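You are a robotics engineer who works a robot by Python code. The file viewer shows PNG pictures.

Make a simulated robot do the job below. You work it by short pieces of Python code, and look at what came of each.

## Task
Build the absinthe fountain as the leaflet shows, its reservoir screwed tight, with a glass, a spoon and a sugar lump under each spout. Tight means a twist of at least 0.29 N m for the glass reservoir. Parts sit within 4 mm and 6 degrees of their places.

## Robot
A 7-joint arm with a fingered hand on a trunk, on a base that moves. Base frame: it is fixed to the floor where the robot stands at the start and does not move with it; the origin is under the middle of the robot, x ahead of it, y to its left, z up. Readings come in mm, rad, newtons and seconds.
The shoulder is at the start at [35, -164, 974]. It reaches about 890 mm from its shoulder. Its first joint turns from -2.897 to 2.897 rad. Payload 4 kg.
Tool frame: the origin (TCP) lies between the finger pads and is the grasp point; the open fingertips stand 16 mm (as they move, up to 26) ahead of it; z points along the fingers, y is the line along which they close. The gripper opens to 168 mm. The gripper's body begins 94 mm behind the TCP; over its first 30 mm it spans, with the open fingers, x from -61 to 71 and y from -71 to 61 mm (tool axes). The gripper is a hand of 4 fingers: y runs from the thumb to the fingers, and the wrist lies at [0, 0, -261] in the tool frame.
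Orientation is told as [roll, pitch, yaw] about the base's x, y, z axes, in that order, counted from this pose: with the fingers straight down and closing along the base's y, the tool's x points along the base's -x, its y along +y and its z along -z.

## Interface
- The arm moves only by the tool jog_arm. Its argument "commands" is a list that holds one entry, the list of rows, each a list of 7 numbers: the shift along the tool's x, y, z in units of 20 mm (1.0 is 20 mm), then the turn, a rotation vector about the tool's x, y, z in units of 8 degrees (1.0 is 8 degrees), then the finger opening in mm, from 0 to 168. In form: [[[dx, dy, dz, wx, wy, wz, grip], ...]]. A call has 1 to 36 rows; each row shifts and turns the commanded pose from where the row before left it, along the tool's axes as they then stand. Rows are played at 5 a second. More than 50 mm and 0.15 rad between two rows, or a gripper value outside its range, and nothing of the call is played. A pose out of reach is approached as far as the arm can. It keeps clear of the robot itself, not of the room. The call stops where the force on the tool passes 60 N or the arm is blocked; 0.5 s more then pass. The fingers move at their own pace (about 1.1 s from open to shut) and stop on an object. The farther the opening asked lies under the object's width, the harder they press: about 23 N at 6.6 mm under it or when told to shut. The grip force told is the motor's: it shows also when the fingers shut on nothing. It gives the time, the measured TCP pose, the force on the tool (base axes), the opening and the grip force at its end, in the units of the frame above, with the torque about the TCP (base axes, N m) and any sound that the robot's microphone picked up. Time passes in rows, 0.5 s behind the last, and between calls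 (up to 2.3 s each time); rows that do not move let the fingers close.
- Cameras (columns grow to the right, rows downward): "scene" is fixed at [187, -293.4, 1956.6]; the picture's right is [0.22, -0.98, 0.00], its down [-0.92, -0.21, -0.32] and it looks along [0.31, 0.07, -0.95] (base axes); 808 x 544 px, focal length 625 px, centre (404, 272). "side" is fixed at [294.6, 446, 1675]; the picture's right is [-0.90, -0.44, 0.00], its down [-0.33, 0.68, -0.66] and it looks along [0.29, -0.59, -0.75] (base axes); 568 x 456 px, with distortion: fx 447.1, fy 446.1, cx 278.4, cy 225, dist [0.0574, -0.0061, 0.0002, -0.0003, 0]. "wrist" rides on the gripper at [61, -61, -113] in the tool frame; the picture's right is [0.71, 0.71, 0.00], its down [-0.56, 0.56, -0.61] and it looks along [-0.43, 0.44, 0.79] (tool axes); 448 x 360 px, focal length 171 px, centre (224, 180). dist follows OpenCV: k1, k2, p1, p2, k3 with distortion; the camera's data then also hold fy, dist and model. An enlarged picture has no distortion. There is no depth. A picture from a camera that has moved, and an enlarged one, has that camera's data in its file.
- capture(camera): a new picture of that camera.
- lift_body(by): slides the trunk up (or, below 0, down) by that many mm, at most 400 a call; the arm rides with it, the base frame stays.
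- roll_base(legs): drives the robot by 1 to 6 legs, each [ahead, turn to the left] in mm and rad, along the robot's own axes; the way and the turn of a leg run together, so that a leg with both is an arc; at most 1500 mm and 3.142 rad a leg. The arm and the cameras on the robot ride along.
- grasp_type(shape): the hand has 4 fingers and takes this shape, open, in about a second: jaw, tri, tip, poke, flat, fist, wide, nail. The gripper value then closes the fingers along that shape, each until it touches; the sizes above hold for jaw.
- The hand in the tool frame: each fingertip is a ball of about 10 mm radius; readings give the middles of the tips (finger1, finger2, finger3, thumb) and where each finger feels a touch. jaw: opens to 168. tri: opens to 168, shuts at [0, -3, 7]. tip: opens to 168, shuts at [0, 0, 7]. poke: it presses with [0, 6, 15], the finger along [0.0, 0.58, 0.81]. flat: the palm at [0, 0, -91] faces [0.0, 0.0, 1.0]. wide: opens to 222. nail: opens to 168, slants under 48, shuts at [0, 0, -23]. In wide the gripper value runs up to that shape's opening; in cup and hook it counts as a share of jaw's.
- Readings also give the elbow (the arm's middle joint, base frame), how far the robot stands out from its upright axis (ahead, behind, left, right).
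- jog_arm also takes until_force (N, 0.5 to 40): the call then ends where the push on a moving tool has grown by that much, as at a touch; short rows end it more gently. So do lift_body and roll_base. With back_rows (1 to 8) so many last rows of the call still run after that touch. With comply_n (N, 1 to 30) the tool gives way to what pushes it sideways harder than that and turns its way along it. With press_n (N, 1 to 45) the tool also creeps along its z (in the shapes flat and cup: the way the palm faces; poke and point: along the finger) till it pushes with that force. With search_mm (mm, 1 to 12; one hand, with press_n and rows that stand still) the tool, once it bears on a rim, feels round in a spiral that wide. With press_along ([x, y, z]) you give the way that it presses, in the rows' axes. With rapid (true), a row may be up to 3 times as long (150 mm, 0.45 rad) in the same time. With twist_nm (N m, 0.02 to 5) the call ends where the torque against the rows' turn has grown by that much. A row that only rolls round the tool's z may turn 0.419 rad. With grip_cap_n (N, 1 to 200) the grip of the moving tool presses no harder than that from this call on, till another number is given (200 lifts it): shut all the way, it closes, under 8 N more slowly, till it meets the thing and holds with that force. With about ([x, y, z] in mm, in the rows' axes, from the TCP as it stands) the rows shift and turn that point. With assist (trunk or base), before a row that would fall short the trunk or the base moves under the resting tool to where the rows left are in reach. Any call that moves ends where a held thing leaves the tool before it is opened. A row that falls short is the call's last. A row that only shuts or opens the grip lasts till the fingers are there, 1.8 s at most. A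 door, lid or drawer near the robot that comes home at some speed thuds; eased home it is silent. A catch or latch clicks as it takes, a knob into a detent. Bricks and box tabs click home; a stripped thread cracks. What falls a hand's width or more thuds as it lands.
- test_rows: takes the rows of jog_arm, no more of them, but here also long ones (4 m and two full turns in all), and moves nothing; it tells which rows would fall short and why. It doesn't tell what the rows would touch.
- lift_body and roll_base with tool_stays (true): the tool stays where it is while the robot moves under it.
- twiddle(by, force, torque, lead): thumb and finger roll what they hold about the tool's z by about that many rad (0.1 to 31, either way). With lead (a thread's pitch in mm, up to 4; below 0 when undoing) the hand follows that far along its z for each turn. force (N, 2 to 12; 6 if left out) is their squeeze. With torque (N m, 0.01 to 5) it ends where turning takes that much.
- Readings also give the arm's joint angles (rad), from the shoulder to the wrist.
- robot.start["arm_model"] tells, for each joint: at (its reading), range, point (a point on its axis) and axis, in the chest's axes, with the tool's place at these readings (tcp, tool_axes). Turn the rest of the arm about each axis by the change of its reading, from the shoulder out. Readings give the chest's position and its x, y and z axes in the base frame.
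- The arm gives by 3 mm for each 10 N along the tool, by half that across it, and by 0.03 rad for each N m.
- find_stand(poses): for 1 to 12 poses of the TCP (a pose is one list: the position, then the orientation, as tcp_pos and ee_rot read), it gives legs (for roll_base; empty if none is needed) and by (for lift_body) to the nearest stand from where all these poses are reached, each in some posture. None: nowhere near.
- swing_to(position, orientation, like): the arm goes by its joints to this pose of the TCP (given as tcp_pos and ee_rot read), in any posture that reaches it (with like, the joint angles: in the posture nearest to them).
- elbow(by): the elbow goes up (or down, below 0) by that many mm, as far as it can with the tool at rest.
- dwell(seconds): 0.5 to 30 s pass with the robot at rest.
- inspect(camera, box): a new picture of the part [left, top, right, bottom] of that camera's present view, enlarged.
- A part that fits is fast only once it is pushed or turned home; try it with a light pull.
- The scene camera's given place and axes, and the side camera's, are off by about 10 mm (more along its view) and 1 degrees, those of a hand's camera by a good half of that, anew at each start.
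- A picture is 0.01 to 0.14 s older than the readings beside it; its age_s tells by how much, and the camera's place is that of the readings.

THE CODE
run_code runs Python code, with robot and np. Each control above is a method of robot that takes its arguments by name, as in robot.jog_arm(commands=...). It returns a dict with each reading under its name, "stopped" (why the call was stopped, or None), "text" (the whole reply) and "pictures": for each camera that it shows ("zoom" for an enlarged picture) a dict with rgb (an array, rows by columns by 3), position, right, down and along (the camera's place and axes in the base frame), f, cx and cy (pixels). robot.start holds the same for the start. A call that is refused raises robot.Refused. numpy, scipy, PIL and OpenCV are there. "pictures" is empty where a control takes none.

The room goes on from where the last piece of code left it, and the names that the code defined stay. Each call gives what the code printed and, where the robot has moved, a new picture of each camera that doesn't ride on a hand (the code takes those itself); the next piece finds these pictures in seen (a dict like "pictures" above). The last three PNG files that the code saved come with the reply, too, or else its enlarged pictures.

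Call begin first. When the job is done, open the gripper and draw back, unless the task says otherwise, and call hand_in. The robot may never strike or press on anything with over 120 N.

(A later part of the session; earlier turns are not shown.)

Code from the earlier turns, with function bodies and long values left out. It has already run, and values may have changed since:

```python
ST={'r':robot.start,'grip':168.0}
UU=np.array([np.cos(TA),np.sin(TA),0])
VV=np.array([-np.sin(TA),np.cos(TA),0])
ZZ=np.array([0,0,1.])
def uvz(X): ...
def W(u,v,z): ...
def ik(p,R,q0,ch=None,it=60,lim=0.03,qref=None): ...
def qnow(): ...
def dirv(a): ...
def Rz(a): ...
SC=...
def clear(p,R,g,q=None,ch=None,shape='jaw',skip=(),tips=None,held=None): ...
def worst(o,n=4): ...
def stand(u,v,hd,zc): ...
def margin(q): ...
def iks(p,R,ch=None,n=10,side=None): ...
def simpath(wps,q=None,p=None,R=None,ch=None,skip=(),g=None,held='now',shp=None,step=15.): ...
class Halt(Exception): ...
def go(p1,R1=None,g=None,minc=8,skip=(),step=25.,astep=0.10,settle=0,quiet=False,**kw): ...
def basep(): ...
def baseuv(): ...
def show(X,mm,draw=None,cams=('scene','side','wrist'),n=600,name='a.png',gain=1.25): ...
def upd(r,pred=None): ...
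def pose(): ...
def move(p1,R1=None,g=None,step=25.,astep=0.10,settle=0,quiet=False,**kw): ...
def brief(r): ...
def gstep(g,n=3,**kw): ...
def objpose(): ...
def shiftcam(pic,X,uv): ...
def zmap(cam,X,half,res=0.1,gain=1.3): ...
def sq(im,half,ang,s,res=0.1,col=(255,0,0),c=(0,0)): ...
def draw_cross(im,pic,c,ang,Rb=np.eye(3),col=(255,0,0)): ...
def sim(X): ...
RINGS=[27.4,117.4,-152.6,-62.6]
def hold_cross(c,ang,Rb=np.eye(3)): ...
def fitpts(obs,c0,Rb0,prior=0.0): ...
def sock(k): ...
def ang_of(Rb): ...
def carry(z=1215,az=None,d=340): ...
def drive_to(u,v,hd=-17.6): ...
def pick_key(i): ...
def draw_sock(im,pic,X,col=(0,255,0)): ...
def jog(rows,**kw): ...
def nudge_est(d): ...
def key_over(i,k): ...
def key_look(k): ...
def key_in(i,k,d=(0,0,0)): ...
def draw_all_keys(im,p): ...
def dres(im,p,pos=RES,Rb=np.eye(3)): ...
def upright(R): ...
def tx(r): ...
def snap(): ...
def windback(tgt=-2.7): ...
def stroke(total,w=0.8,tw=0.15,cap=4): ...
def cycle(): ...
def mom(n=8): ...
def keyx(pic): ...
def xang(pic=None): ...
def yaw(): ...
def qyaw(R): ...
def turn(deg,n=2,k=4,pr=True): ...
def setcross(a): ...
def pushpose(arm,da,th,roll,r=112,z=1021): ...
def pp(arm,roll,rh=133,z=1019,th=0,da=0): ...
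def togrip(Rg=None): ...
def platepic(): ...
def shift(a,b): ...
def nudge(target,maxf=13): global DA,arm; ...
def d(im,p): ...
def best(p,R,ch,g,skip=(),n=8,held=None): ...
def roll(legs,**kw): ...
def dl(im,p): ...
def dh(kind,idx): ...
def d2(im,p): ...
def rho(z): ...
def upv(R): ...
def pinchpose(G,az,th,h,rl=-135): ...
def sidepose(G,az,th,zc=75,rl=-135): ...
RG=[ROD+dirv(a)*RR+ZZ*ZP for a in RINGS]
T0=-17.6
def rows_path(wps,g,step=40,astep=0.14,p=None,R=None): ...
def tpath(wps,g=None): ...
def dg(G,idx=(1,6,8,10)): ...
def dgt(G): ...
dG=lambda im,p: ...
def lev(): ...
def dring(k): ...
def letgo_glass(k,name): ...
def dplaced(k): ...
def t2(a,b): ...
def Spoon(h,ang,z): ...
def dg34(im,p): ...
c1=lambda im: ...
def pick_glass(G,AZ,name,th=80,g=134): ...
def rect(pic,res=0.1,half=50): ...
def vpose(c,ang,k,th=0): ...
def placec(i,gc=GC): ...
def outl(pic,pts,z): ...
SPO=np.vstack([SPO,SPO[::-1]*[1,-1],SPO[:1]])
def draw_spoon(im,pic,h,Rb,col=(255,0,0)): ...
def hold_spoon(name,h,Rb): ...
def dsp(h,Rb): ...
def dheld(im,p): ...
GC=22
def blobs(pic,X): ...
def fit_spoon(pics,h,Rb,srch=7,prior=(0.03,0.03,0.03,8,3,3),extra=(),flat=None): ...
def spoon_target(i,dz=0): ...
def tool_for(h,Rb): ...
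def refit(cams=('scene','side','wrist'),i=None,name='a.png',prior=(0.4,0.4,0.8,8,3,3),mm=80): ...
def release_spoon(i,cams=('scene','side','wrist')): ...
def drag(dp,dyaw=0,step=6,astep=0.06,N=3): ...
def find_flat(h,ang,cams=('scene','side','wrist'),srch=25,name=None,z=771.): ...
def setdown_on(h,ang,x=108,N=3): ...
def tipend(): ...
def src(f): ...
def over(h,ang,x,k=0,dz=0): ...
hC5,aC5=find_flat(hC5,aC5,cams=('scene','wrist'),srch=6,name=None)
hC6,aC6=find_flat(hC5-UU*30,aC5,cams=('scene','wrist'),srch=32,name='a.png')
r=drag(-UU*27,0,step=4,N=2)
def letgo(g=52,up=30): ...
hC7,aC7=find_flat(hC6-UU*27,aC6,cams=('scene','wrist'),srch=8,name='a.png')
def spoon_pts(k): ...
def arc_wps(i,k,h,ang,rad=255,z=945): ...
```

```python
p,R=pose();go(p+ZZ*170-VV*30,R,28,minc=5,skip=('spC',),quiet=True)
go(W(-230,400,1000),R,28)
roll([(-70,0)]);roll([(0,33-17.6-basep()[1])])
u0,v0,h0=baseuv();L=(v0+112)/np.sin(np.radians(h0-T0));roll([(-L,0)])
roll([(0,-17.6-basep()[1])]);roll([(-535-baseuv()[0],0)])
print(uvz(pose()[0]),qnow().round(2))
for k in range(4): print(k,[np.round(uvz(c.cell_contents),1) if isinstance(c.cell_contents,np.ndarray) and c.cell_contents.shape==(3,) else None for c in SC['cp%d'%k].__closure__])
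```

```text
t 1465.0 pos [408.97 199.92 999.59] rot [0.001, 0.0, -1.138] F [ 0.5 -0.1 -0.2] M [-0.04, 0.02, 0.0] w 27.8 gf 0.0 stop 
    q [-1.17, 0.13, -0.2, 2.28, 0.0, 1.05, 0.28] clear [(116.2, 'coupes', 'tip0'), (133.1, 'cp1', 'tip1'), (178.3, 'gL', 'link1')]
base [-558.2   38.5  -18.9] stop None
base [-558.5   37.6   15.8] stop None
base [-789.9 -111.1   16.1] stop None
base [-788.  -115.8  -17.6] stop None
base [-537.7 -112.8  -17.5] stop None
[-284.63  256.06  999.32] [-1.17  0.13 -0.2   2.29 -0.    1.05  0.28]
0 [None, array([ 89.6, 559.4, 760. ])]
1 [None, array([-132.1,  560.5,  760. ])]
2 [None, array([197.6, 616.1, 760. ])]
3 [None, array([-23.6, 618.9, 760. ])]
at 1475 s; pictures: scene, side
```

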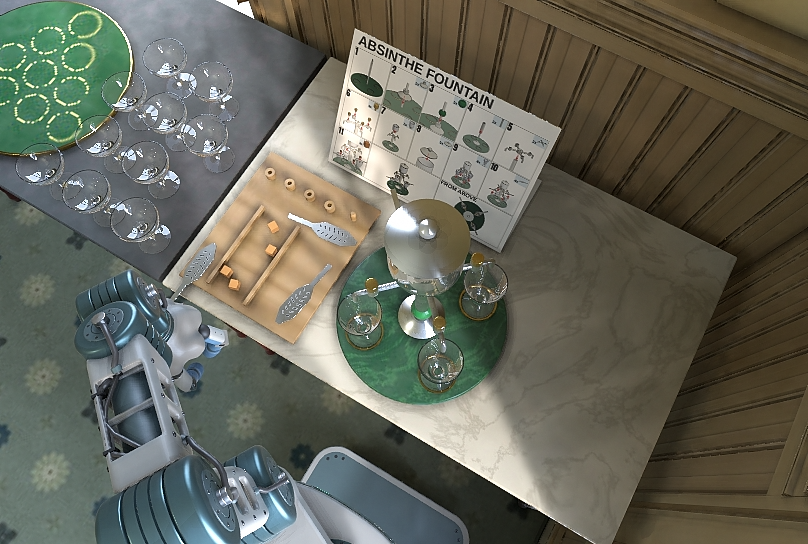

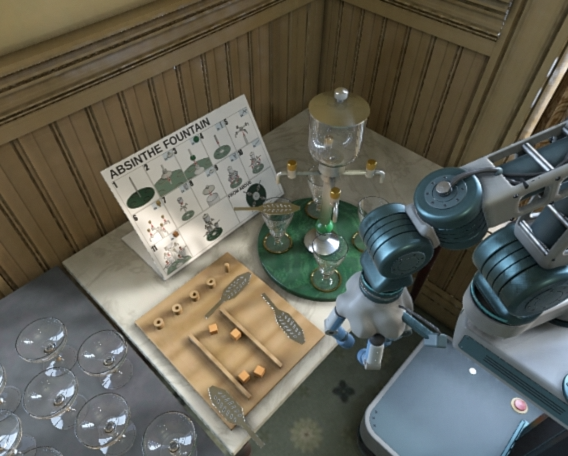

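```python
hC7,aC7=find_flat(hC7,aC7,cams=('scene','side'),srch=6,name=None);SC['spC']=Spoon(hC7,aC7,770)
hA,aA=find_flat(SC['spA'].h,SC['spA'].ang,cams=('scene','side'),srch=6,name=None)
hB,aB=find_flat(SC['spB'].h,SC['spB'].ang,cams=('scene','side'),srch=6,name=None)
for k in (1,3):
    p0,R0_=vpose(np.r_[hC7[:2],771]+dirv(aC7)*GC,aC7,k)
    q0,e0,mn0=simpath([(p0+ZZ*100,R0_),(p0,R0_)],skip=('spC','coupes'),g=28)
    print(k,q0.round(2),e0,worst(mn0,4))
    wps=arc_wps(3,k,hC7,aC7,rad=250)
    q,e,mn=simpath(wps,q0,p0,R0_,None,skip=('spC','tray','table','coupes'),g=5,held=spoon_pts(k))
    print('  ->',q.round(2),round(e,1),worst(mn,4))
    print('  ',tpath([(p0+ZZ*100,R0_),(p0,R0_)]+wps))
```

```text
slots [14, 14] rms 0.14 shift [0.53 0.84 0.09] roll,pitch(+down),yaw [-0.01 -0.49 -0.32]
spoon at [-234.86  448.01  771.  ] dir -1.1
slots [14, 14] rms 0.14 shift [-0.19 -0.73  0.08] roll,pitch(+down),yaw [-0.01 -0.42  0.32]
spoon at [ 51.35 349.28 771.  ] dir -83.73
slots [14, 14] rms 0.13 shift [-0.16  0.21  0.08] roll,pitch(+down),yaw [ 0.01 -0.51 -0.  ]
spoon at [  2.14 214.87 771.  ] dir 170.59
1 [-1.35  0.29  0.98  1.41  0.    0.75  1.86] 1.9186669087117714e-05 [(0.3, 'table', 'tip0'), (11.0, 'tray', 'tip0'), (21.2, 'table2', 'tip0'), (23.4, 'cp1', 'knuckle0')]
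  -> [-0.56  0.8   0.77  1.18 -0.    1.2  -1.81] 0.0 [(18.8, 'rail1', 'held'), (22.2, 'lid', 'fore'), (25.0, 'gR', 'held'), (25.4, 'res', 'fore')]
   ('every row is in reach', 21)
3 [-1.01 -0.17  0.97  1.44  0.    0.74 -1.16] 1.9020885990276832e-05 [(0.3, 'table', 'tip2'), (11.0, 'tray', 'tip2'), (21.2, 'table2', 'tip2'), (23.4, 'cp1', 'knuckle2')]
  -> [ 0.78 -0.87  1.28  0.23 -1.47  1.64 -3.  ] 0.9 [(18.8, 'rail1', 'held'), (25.0, 'gR', 'held'), (29.3, 'lid', 'j6'), (30.9, 'cu2', 'held')]
   ('would fall short: row 16, 17, 18, 19, 20, 21 (row 16: joint 7 at its end (1 is at the shoulder); short by 39.0 mm and 0.157 rad; another posture of the arm reaches the last pose; with assist the robot looks for a place from which the rows are in reach)', 21)
at 1475 s; pictures: scene, side, 2098_zoom.png, 2099_zoom.png, 2100_zoom.png
```

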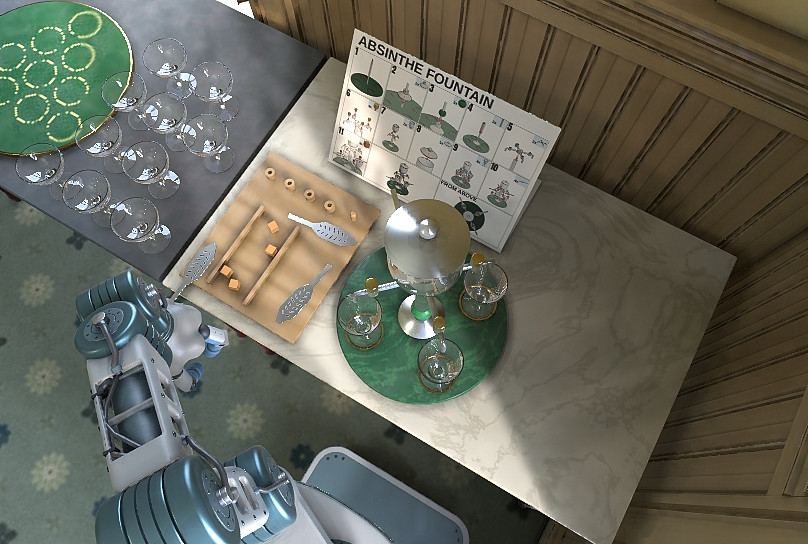

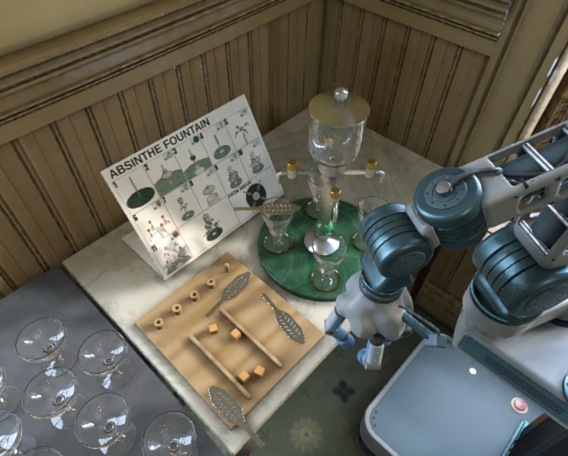

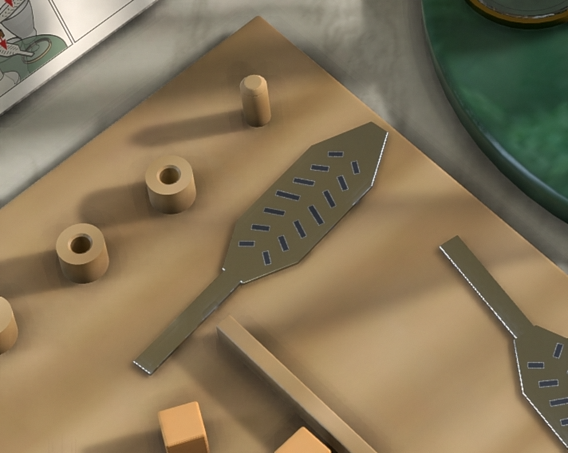

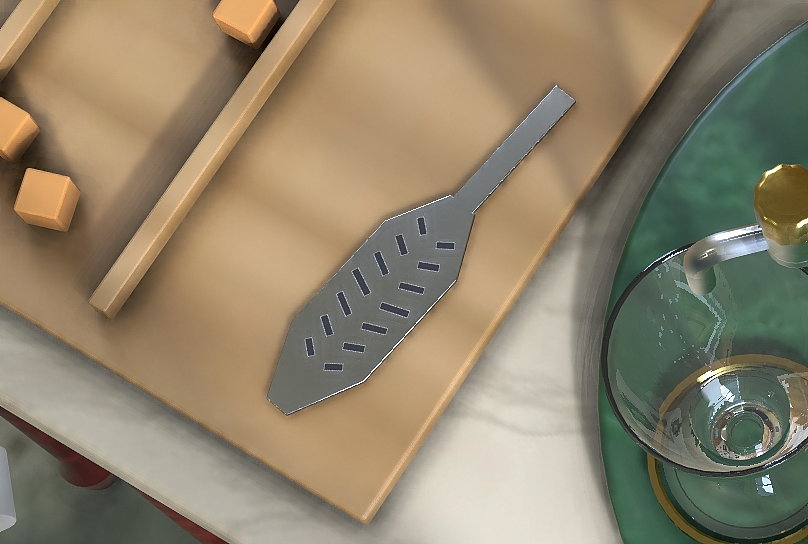

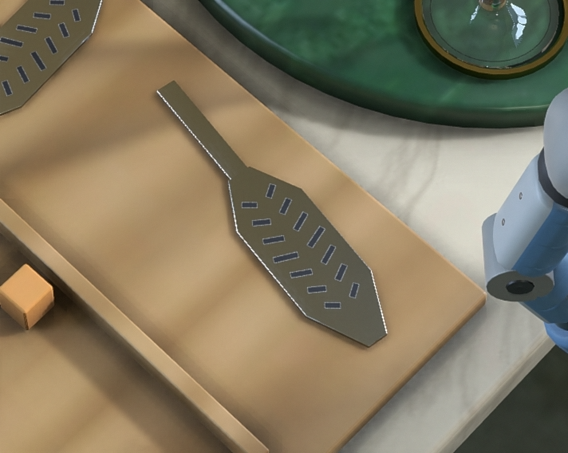

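```python
wps=arc_wps(3,1,hC7,aC7,rad=255)
go(*wps[1],g=28,quiet=True);print(qnow().round(2))
for w_ in wps[2:]:
    go(*w_,g=28,minc=14,quiet=True,step=40,astep=0.14);p,R=pose();print(uvz(p).round(0),qnow().round(2),worst(clear(p,R,28,qnow()),2))
ps=show(RG[3]+ZZ*250,260,None,cams=('scene','side'),n=700)
```

```text
[-1.33  0.34  0.44  1.67  0.    1.03  1.8 ]
[-219.  127.  952.] [-1.28  0.91 -0.2   2.47 -0.    0.87  1.67] [(82.3, 'gL', 'tip0'), (83.8, 'cross', 'knuckle0')]
[-249.   51.  952.] [-1.38  1.39 -0.32  2.58 -0.01  0.87  0.99] [(101.4, 'cross', 'knuckle0'), (102.0, 'gL', 'tip0')]
[-254.  -29.  952.] [-1.54  1.9  -0.17  2.44  0.    0.87  0.31] [(109.3, 'cross', 'knuckle1'), (110.9, 'gN', 'dist1')]
[-231. -108.  952.] [-1.39  2.03 -0.04  2.31 -0.    0.87 -0.29] [(87.5, 'gN', 'tip1'), (87.9, 'cross', 'knuckle1')]
[-186. -176.  952.] [-1.24  1.98  0.15  2.08  0.01  0.91 -0.71] [(82.3, 'gN', 'tip1'), (89.0, 'cross', 'knuckle1')]
[-121. -224.  952.] [-1.14  1.88  0.37  1.78  0.01  0.99 -1.03] [(84.6, 'gN', 'tip0'), (85.9, 'cross', 'knuckle0')]
[ -44. -251.  952.] [-0.96  1.64  0.54  1.51 -0.    1.09 -1.29] [(104.7, 'cross', 'knuckle0'), (105.4, 'gN', 'tip0')]
[  37. -252.  952.] [-0.82  1.4   0.71  1.24 -0.01  1.19 -1.5 ] [(99.6, 'lid', 'fore'), (102.5, 'res', 'fore')]
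[ 115. -228.  952.] [-0.63  1.06  0.84  1.    0.    1.31 -1.69] [(61.8, 'lid', 'elbow'), (64.6, 'res', 'elbow')]
[ 180. -180.  952.] [-0.43  0.69  0.97  0.76  0.02  1.42 -1.85] [(14.4, 'lid', 'elbow'), (17.2, 'res', 'elbow')]
Traceback (most recent call last):
  File "code204", line 5, in <module>
    go(*w_,g=28,minc=14,quiet=True,step=40,astep=0.14);p,R=pose();print(uvz(p).round(0),qnow().round(2),worst(clear(p,R,28,qnow()),2))
    ~~^^^^^^^^^^^^^^^^^^^^^^^^^^^^^^^^^^^^^^^^^^^^^^^^
  File "code25", line 29, in go
    if w[0][0]<minc: raise Halt('clearance %s'%w)
                     ^^^^^^^^^^^^^^^^^^^^^^^^^^^^
Halt: clearance [(11.3, 'lid', 'fore'), (14.4, 'res', 'fore'), (26.3, 'gR', 'tip1')]
at 1491 s; pictures: scene, side
```

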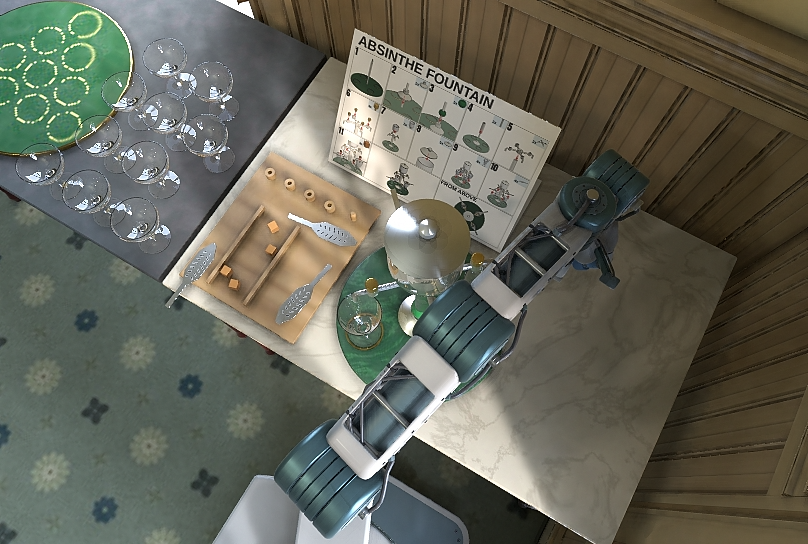

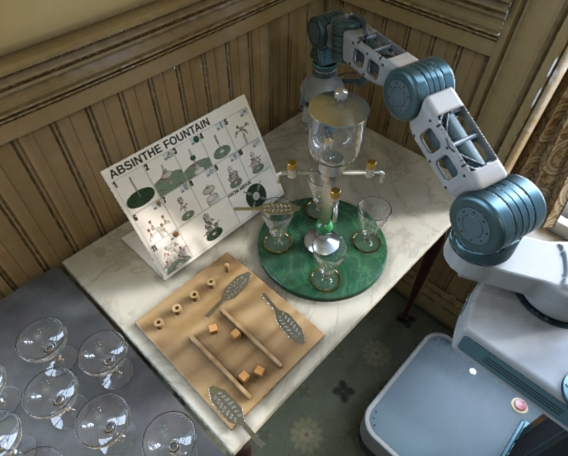

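```python
for w_ in (wps[-3],wps[-4],wps[-5]):
    go(*w_,g=28,minc=10,quiet=True,step=40,astep=0.14);p,R=pose();print(uvz(p).round(0),qnow().round(2),worst(clear(p,R,28,qnow()),2))
t0=ST['r']['time_s']
r=upd(robot.elbow(by=100));brief(r);print(r['text'][:300]);p,R=pose();print(uvz(p).round(0),qnow().round(2),worst(clear(p,R,28,qnow()),2),r['time_s']-t0)
def polar(a,rad,z,k): return vpose(W(rad*np.cos(np.radians(a)),rad*np.sin(np.radians(a)),z),a+180+T0,k)
w2=[polar(280,245,945,1),polar(298,230,940,1),polar(315,210,935,1),vpose(placec(3)+ZZ*16,RINGS[3]+180,1),vpose(placec(3),RINGS[3]+180,1)]
q,e,mn=simpath(w2,g=5,held=spoon_pts(1),skip=('gR',));print(q.round(2),e,worst(mn,4))
```

```text
[ 114. -227.  951.] [-0.65  1.09  0.85  0.99 -0.    1.3  -1.68] [(62.5, 'lid', 'elbow'), (65.3, 'res', 'elbow')]
[  37. -253.  952.] [-0.82  1.4   0.7   1.23 -0.01  1.2  -1.5 ] [(101.5, 'lid', 'fore'), (104.4, 'res', 'fore')]
[ -44. -251.  951.] [-0.97  1.65  0.53  1.52  0.    1.09 -1.29] [(104.6, 'cross', 'knuckle0'), (105.1, 'gN', 'tip0')]
t 1496.5 pos [ 389.17 -477.86  951.79] rot [0.0, -0.006, -1.27] F [ 0.3  0.4 -0.1] M [-0.02, 0.02, 0.0] w 27.8 gf 0.1 stop 
time_s: 1496.5
tcp_pos: [389.2, -478.2, 951.9]
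ee_rot: [0.0, -0.006, -1.27]
force: [0.3, 0.4, -0.1]
moment: [-0.02, 0.02, 0.0]
grip_width: 27.8
grip_force: 0.1
shape: jaw
fingertips: [[22.4, 0.2, 7.8], [0.2, 24.3, 6.7], [-24.5, -0.1, 7.2], [-0.1, -24.0, 7.3]]
joint angles: [-0.021, 0.506, 0.079, 2.1
[ -44. -252.  952.] [-0.02  0.51  0.08  2.17  0.    0.88 -1.1 ] [(105.0, 'cross', 'knuckle0'), (105.7, 'gN', 'tip0')] 2.0
[-0.04  0.11  0.65  1.47 -0.    1.02 -1.64] 0.0007472865115487734 [(29.6, 'cross', 'palm'), (36.1, 'lid', 'fore'), (39.2, 'res', 'fore'), (46.7, 'tube', 'held')]
at 1497 s; pictures: scene, side
```

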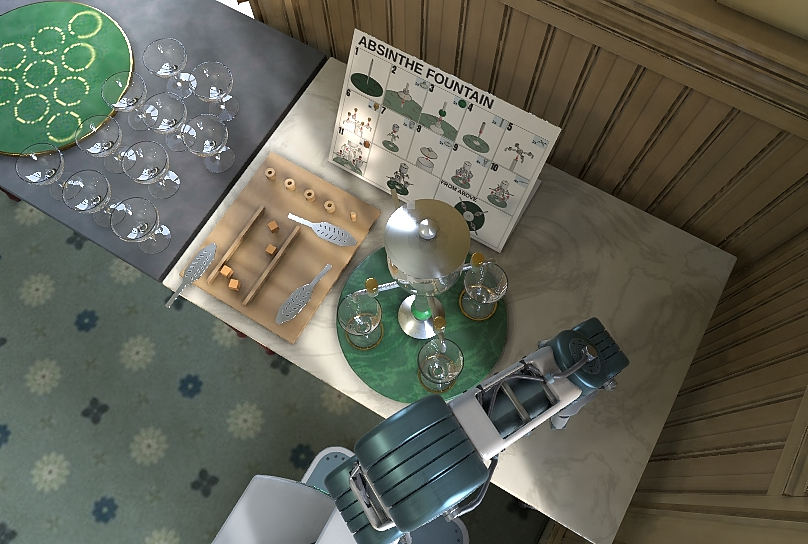

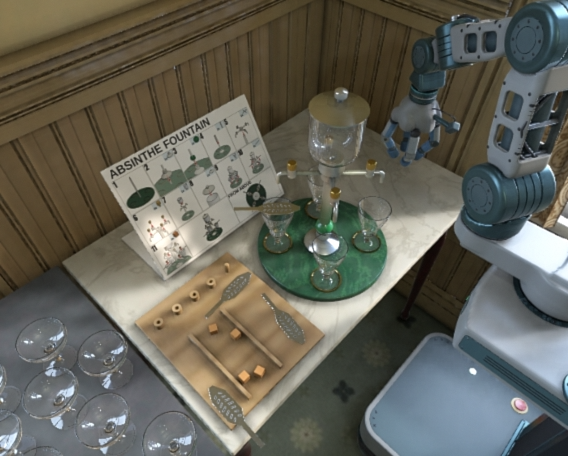

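```python
for w_ in wps[-6:0:-1]:
    go(*w_,g=28,minc=14,quiet=True,step=40,astep=0.14);p,R=pose();print(uvz(p).round(0),qnow().round(2),worst(clear(p,R,28,qnow()),2))
p0,R0_=vpose(np.r_[hC7[:2],771]+dirv(aC7)*GC,aC7,1)
go(p0+ZZ*80,R0_,28,skip=('coupes',),quiet=True);go(p0+ZZ*18,R0_,28,skip=('coupes','spC'))
hC8,aC8=find_flat(hC7,aC7,cams=('scene','side','wrist'),srch=5,name=None)
ps=show(p0,70,dsp(hC8,Rz(aC8)),n=660)
```

```text
[-121. -224.  951.] [-0.08  0.66 -0.19  2.46 -0.    0.87 -0.87] [(84.5, 'gN', 'tip0'), (86.1, 'cross', 'knuckle0')]
[-186. -175.  952.] [-0.44  1.2  -0.32  2.58 -0.    0.89 -0.73] [(82.1, 'gN', 'tip1'), (88.8, 'cross', 'knuckle1')]
[-231. -108.  952.] [-0.93  1.65 -0.33  2.58  0.    0.89 -0.37] [(87.7, 'gN', 'tip1'), (87.8, 'cross', 'knuckle1')]
[-253.  -29.  952.] [-1.31  1.71 -0.32  2.58  0.    0.88  0.27] [(108.9, 'cross', 'knuckle1'), (110.4, 'gN', 'dist1')]
[-250.   52.  952.] [-1.54  1.54 -0.2   2.48  0.    0.87  0.99] [(101.9, 'cross', 'knuckle0'), (102.4, 'gL', 'tip0')]
[-221.  128.  952.] [-1.59  1.3  -0.03  2.3   0.    0.86  1.6 ] [(83.8, 'gL', 'tip0'), (85.7, 'cross', 'knuckle0')]
[-213.  387.  953.] [-1.6   0.71  0.52  1.55 -0.01  1.08  1.71] [(121.3, 'coupes', 'tip0'), (136.0, 'cp1', 'tip0')]
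t 1507.8 pos [440.43 240.34 795.4 ] rot [-0.001, -0.002, -2.677] F [ 0.  -0.5  0.1] M [-0.01, 0.03, -0.01] w 27.8 gf 0.0 stop 
    q [-1.57, 0.59, 0.99, 1.31, -0.0, 0.83, 1.78] clear [(18.3, 'table', 'tip0'), (21.1, 'tray', 'tip0'), (23.3, 'cp1', 'knuckle0')]
slots [10, 4, 0] rms 0.13 shift [0.06 0.35 0.04] roll,pitch(+down),yaw [ 0.   -0.32 -0.11]
spoon at [-234.91  448.41  771.  ] dir -1.21
at 1508 s; pictures: scene, side, a.png
```

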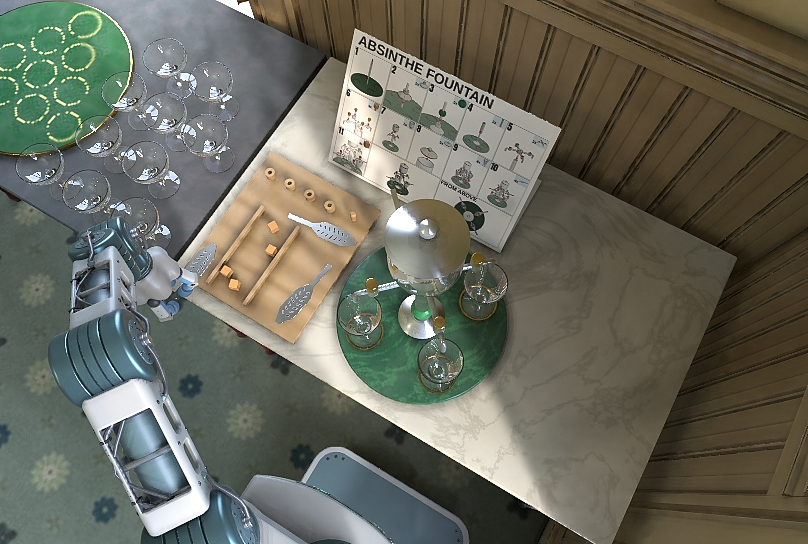

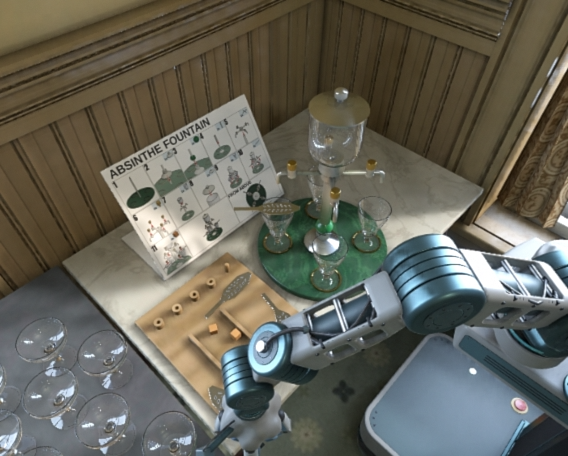

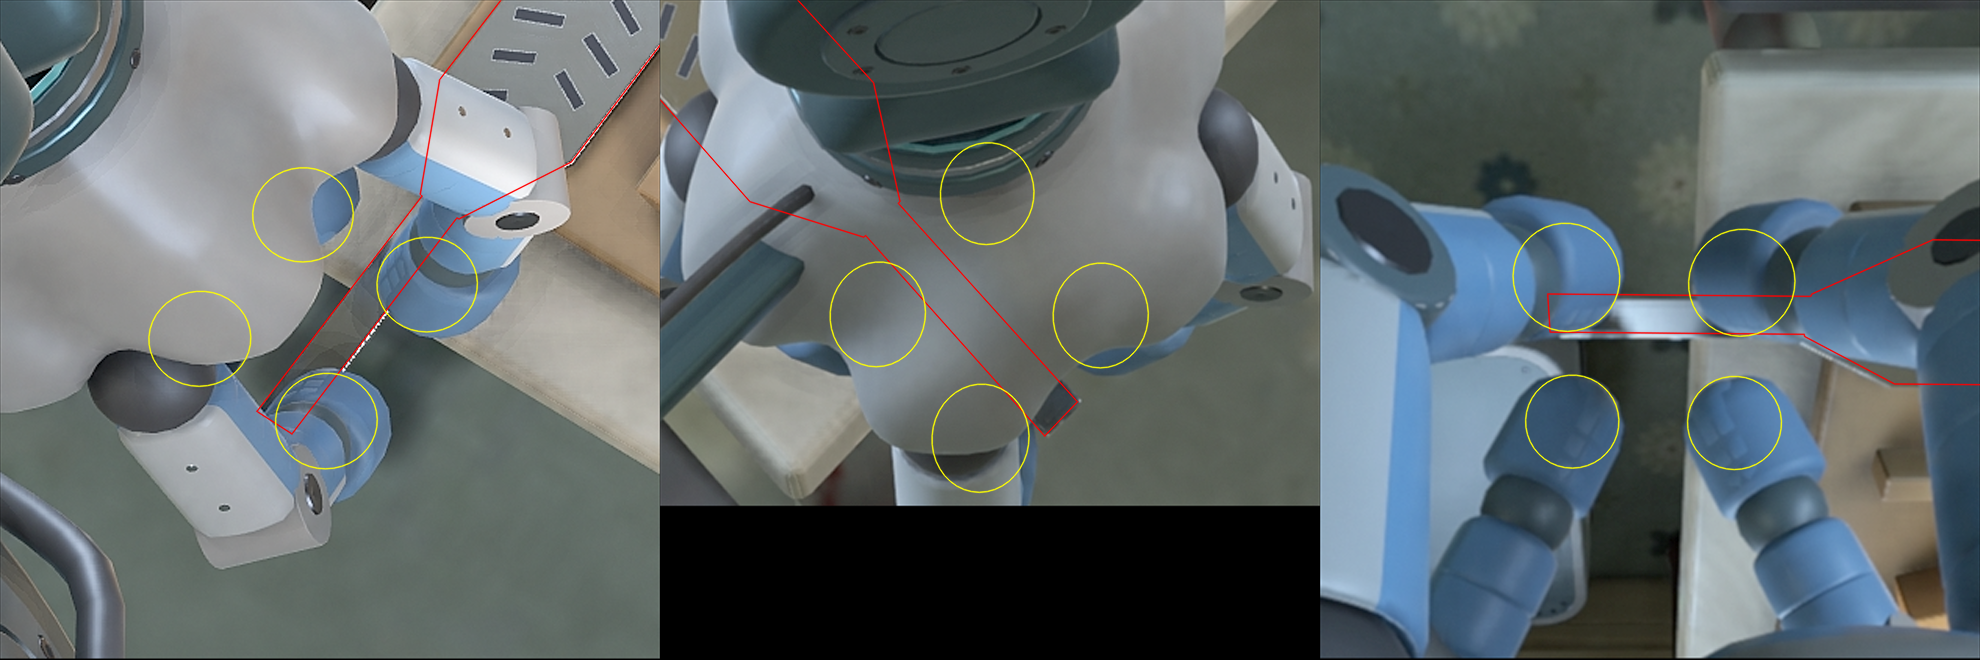

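```python
p0,R0_=vpose(np.r_[hC8[:2],771]+dirv(aC8)*GC-VV*0.4,aC8,1)
r=move(p0+ZZ*6,R0_,22,step=6,quiet=True)
r=move(p0,R0_,22,step=3,until_force=3,settle=1);print(r.get('touch'))
ps=show(p0,60,dsp(hC8,Rz(aC8)),cams=('scene','wrist'),n=660,name='b.png')
r=gstep(14,2,grip_cap_n=7);r=gstep(0,4);brief(r)
ps=show(p0+dirv(aC8)*30,90,dsp(hC8,Rz(aC8)),n=660)
```

```text
t 1509.7 pos [439.64 240.07 777.85] rot [0.0, 0.002, -2.686] F [-0.3  0.7  1.5] M [0.01, -0.03, -0.01] w 21.1 gf 0.1 stop 
[[19.4, 1.6, 17.9], None, None, None]
14 w 22.0 gf 7.6 F [0.1, 0.4, 0.5] tips [[16.5, 0.1, 6.3], [-0.1, 17.4, 4.7], [-17.0, -0.5, 5.1], [-0.1, -17.8, 3.9]] touch [[11.4, 4.8, 5.9], [5.2, 12.2, 4.9], [-12.2, -4.7, 4.4], [-4.5, -12.1, 5.4]]
0 w 22.0 gf 7.1 F [-0.4, -0.1, 0.0] tips [[16.5, 0.1, 6.3], [-0.1, 17.4, 4.7], [-17.0, -0.5, 5.1], [-0.1, -17.8, 3.9]] touch [[11.0, 4.5, 5.8], [4.6, 10.9, 4.6], [-11.9, -4.8, 5.5], [-4.9, -11.7, 5.4]]
t 1511.5 pos [439.8  240.05 777.78] rot [0.0, 0.002, -2.686] F [-0.4 -0.1  0. ] M [0.03, 0.01, 0.01] w 22.0 gf 7.1 stop
at 1512 s; pictures: scene, side, b.png, a.png
```

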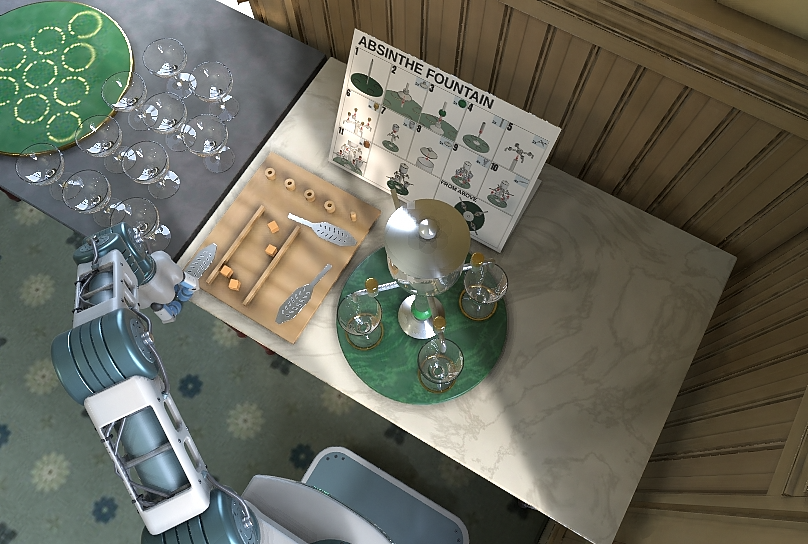

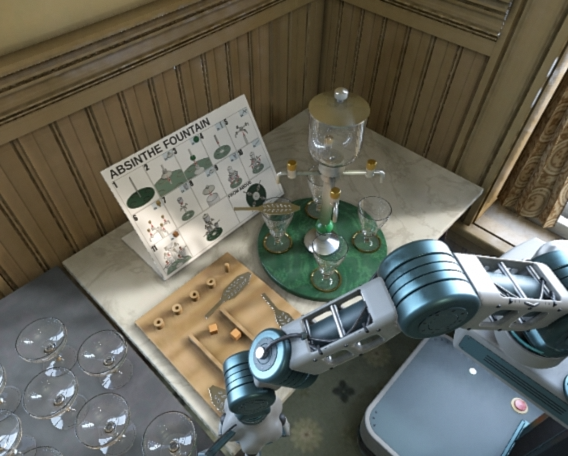

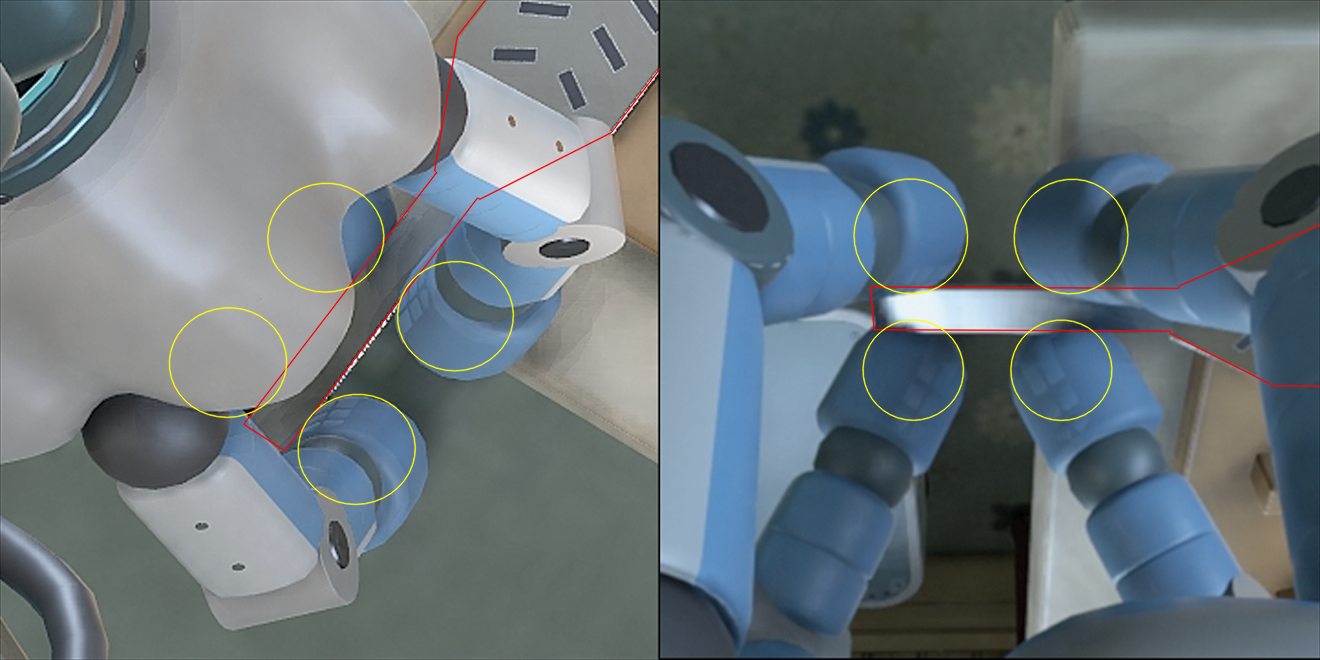

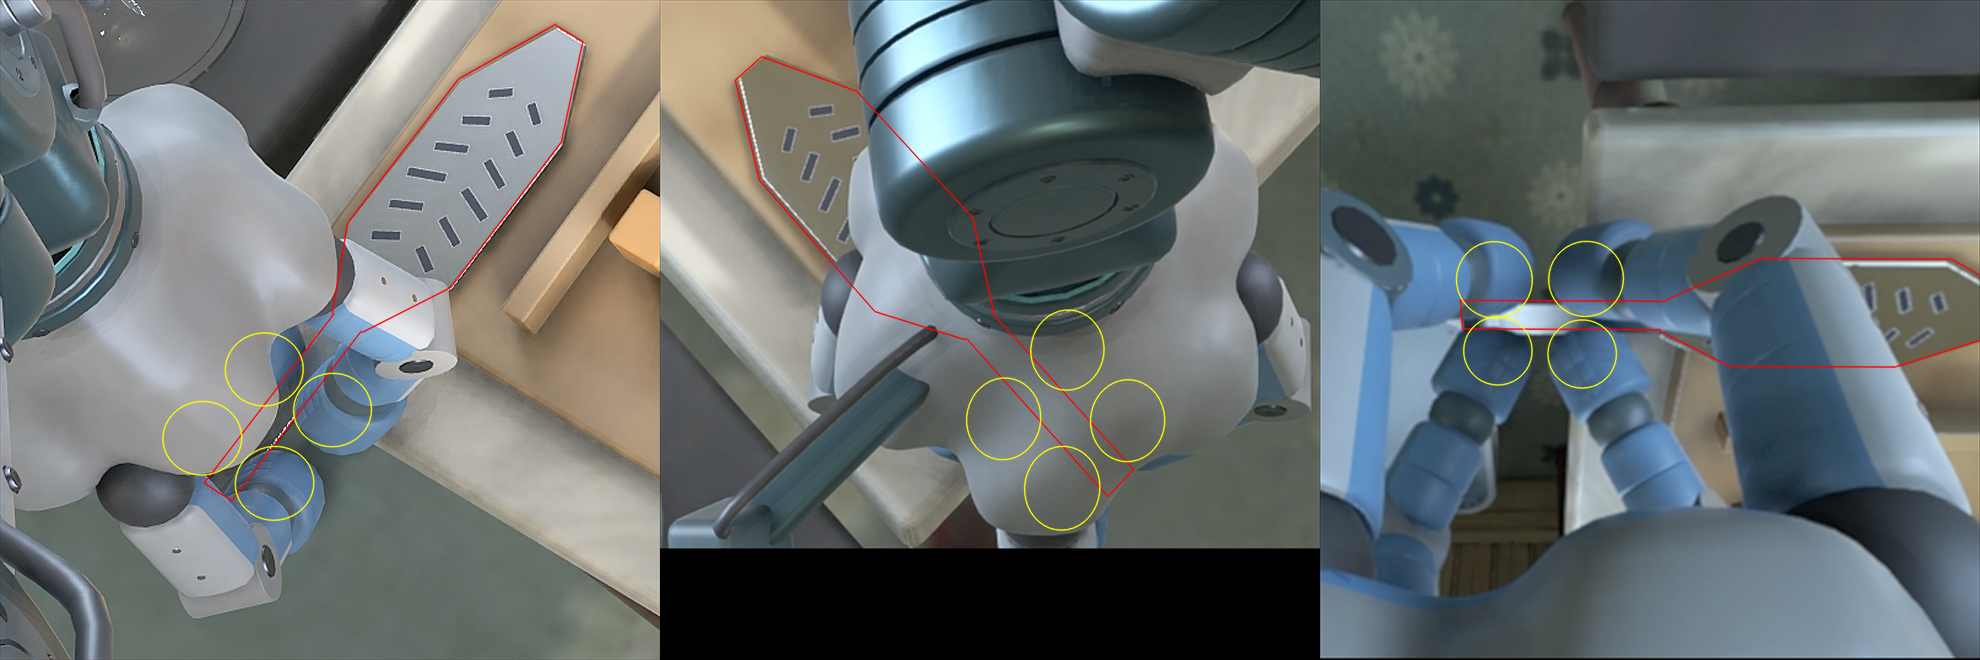

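```python
hold_spoon('spC',hC8+ZZ*1.0,Rz(aC8))
p,R=pose();r=move(p+ZZ*25,R,0,step=5);print(r.get('touch'))
PP=refit(name=None);print(ST['r']['time_s'],np.degrees(np.arcsin(objpose()[1][2,:2])))
r=upd(robot.dwell(seconds=3));PP=refit();print(r['time_s'],np.degrees(np.arcsin(objpose()[1][2,:2])),r.get('touch'))
```

```text
t 1513.5 pos [439.89 240.22 802.86] rot [0.0, 0.002, -2.686] F [-0.1 -0.4  0.1] M [0.03, 0.02, 0.0] w 21.4 gf 7.2 stop 
[[11.1, 5.1, 5.5], [5.6, 12.0, 5.3], [-11.9, -5.1, 4.3], [-5.0, -11.4, 5.0]]
slots [12, 5, 4] rms 0.32 shift [0.11 0.51 0.19] roll,pitch(+down),yaw [-1.32  1.28 -0.6 ]
1513.5 [-1.28 -1.33]
slots [12, 5, 4] rms 0.25 shift [-0.35 -0.61  0.  ] roll,pitch(+down),yaw [-0.68 -0.1   0.21]
1516.5 [-1.14 -1.92] [[11.6, 5.2, 6.5], [4.5, 11.7, 5.0], [-11.9, -5.1, 6.4], [-5.1, -12.0, 6.3]]
at 1516 s; pictures: scene, side, a.png
```

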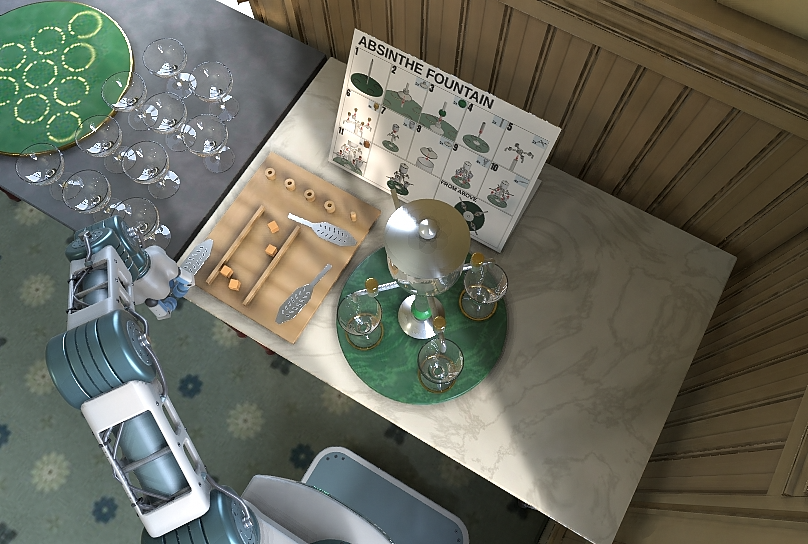

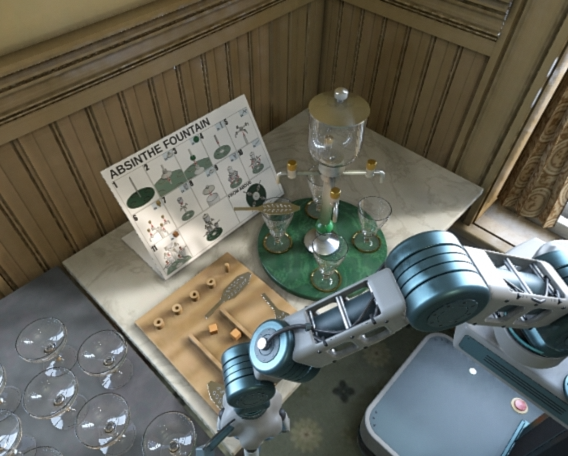

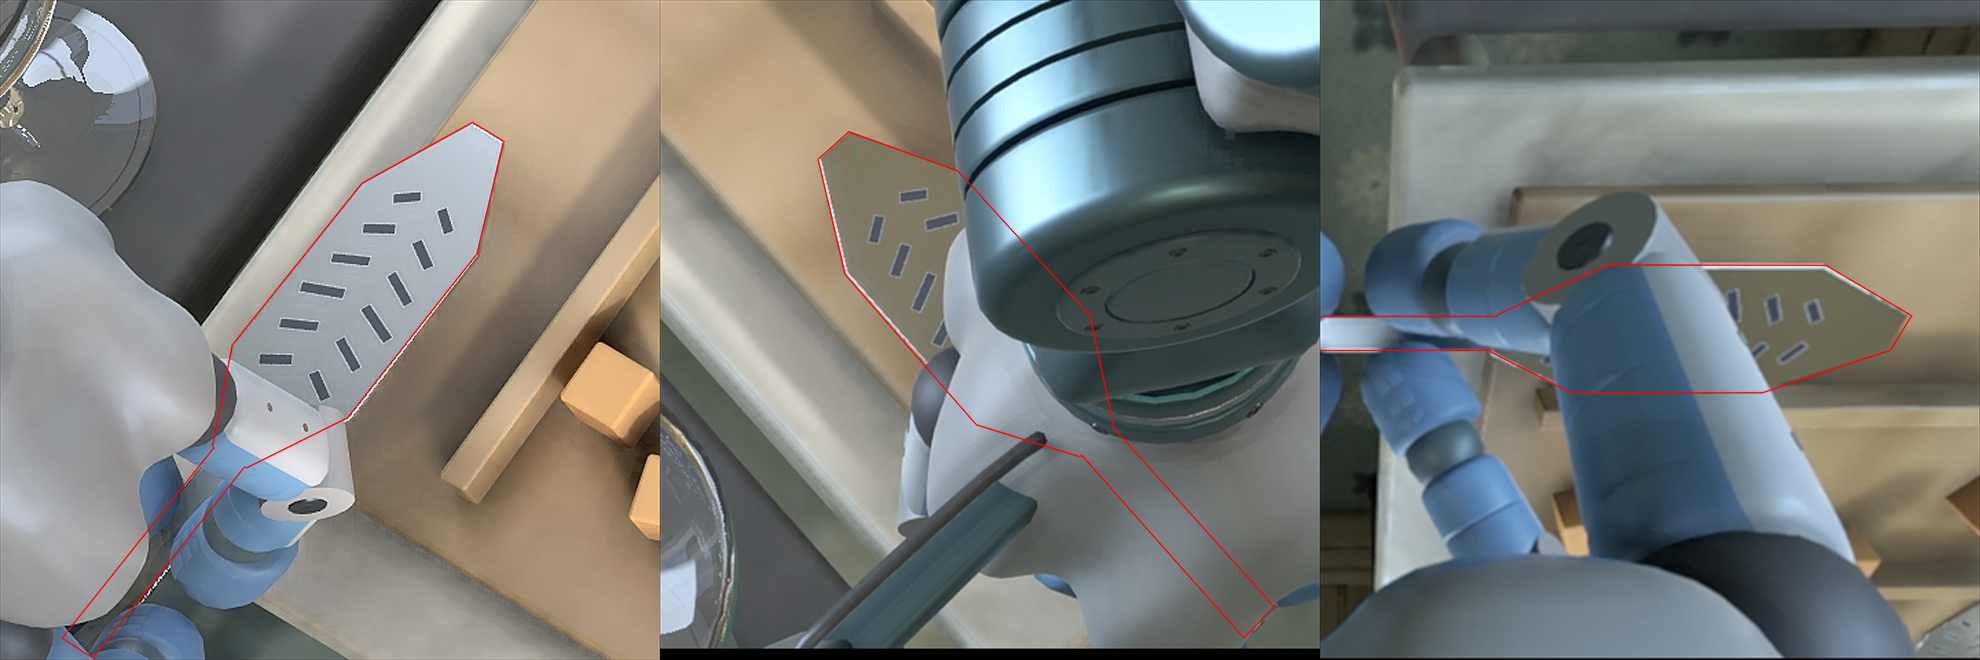

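```python
def carry(wl,minc=14,skip=('coupes',)):
    for w_ in wl:
        go(*w_,minc=minc,quiet=True,step=30,astep=0.11,skip=skip);p,R=pose()
        print(uvz(p).round(0),qnow().round(2),worst(clear(p,R,22,qnow(),held=ST['held'],skip=skip),2),ST['r']['grip_width'])
        if ST['r']['grip_width']<12: raise Halt('lost?')
carry(wps[1:5])
PP=refit(name='b.png');print(np.degrees(np.arcsin(objpose()[1][2,:2])))
carry(wps[5:9])
r=upd(robot.elbow(by=110));print(qnow().round(2))
PP=refit();print(np.degrees(np.arcsin(objpose()[1][2,:2])))
```

```text
[-213.  386.  952.] [-1.62  0.73  0.52  1.55 -0.    1.07  1.7 ] [(136.1, 'cp1', 'held'), (153.2, 'cu2', 'held')] 19.7
[-222.  127.  951.] [-1.6   1.33 -0.03  2.31 -0.01  0.86  1.58] [(35.8, 'gL', 'held'), (55.3, 'cross', 'held')] 19.7
[-250.   51.  951.] [-1.51  1.52 -0.23  2.5   0.    0.86  0.98] [(43.7, 'gL', 'held'), (75.5, 'gN', 'held')] 19.5
[-253.  -29.  953.] [-1.64  1.97 -0.1   2.38  0.    0.86  0.34] [(50.0, 'gN', 'held'), (69.0, 'gL', 'held')] 19.3
slots [11, 11, 4] rms 0.74 shift [ 1.93 -0.06  0.35] roll,pitch(+down),yaw [-0.03  1.05  0.45]
[-2.3  -2.03]
[-231. -108.  952.] [-1.51  2.1   0.02  2.24  0.    0.87 -0.24] [(34.2, 'gN', 'held'), (59.8, 'cross', 'held')] 19.7
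[-186. -174.  952.] [-1.36  2.07  0.21  2.    0.01  0.92 -0.69] [(34.1, 'gN', 'held'), (49.7, 'cross', 'held')] 19.2
[-120. -224.  952.] [-1.19  1.92  0.4   1.74 -0.    1.   -1.02] [(34.0, 'gN', 'held'), (57.3, 'cross', 'held')] 19.3
[ -45. -251.  952.] [-1.04  1.72  0.59  1.44 -0.01  1.12 -1.29] [(42.5, 'gN', 'held'), (73.2, 'gR', 'held')] 19.6
[-0.22  0.8   0.15  2.09 -0.01  0.9  -1.19]
slots [7, 10, 4] rms 0.44 shift [ 1.71 -1.91  0.9 ] roll,pitch(+down),yaw [0.02 1.75 0.45]
[-3.79 -2.06]
at 1531 s; pictures: scene, side, b.png, a.png
```

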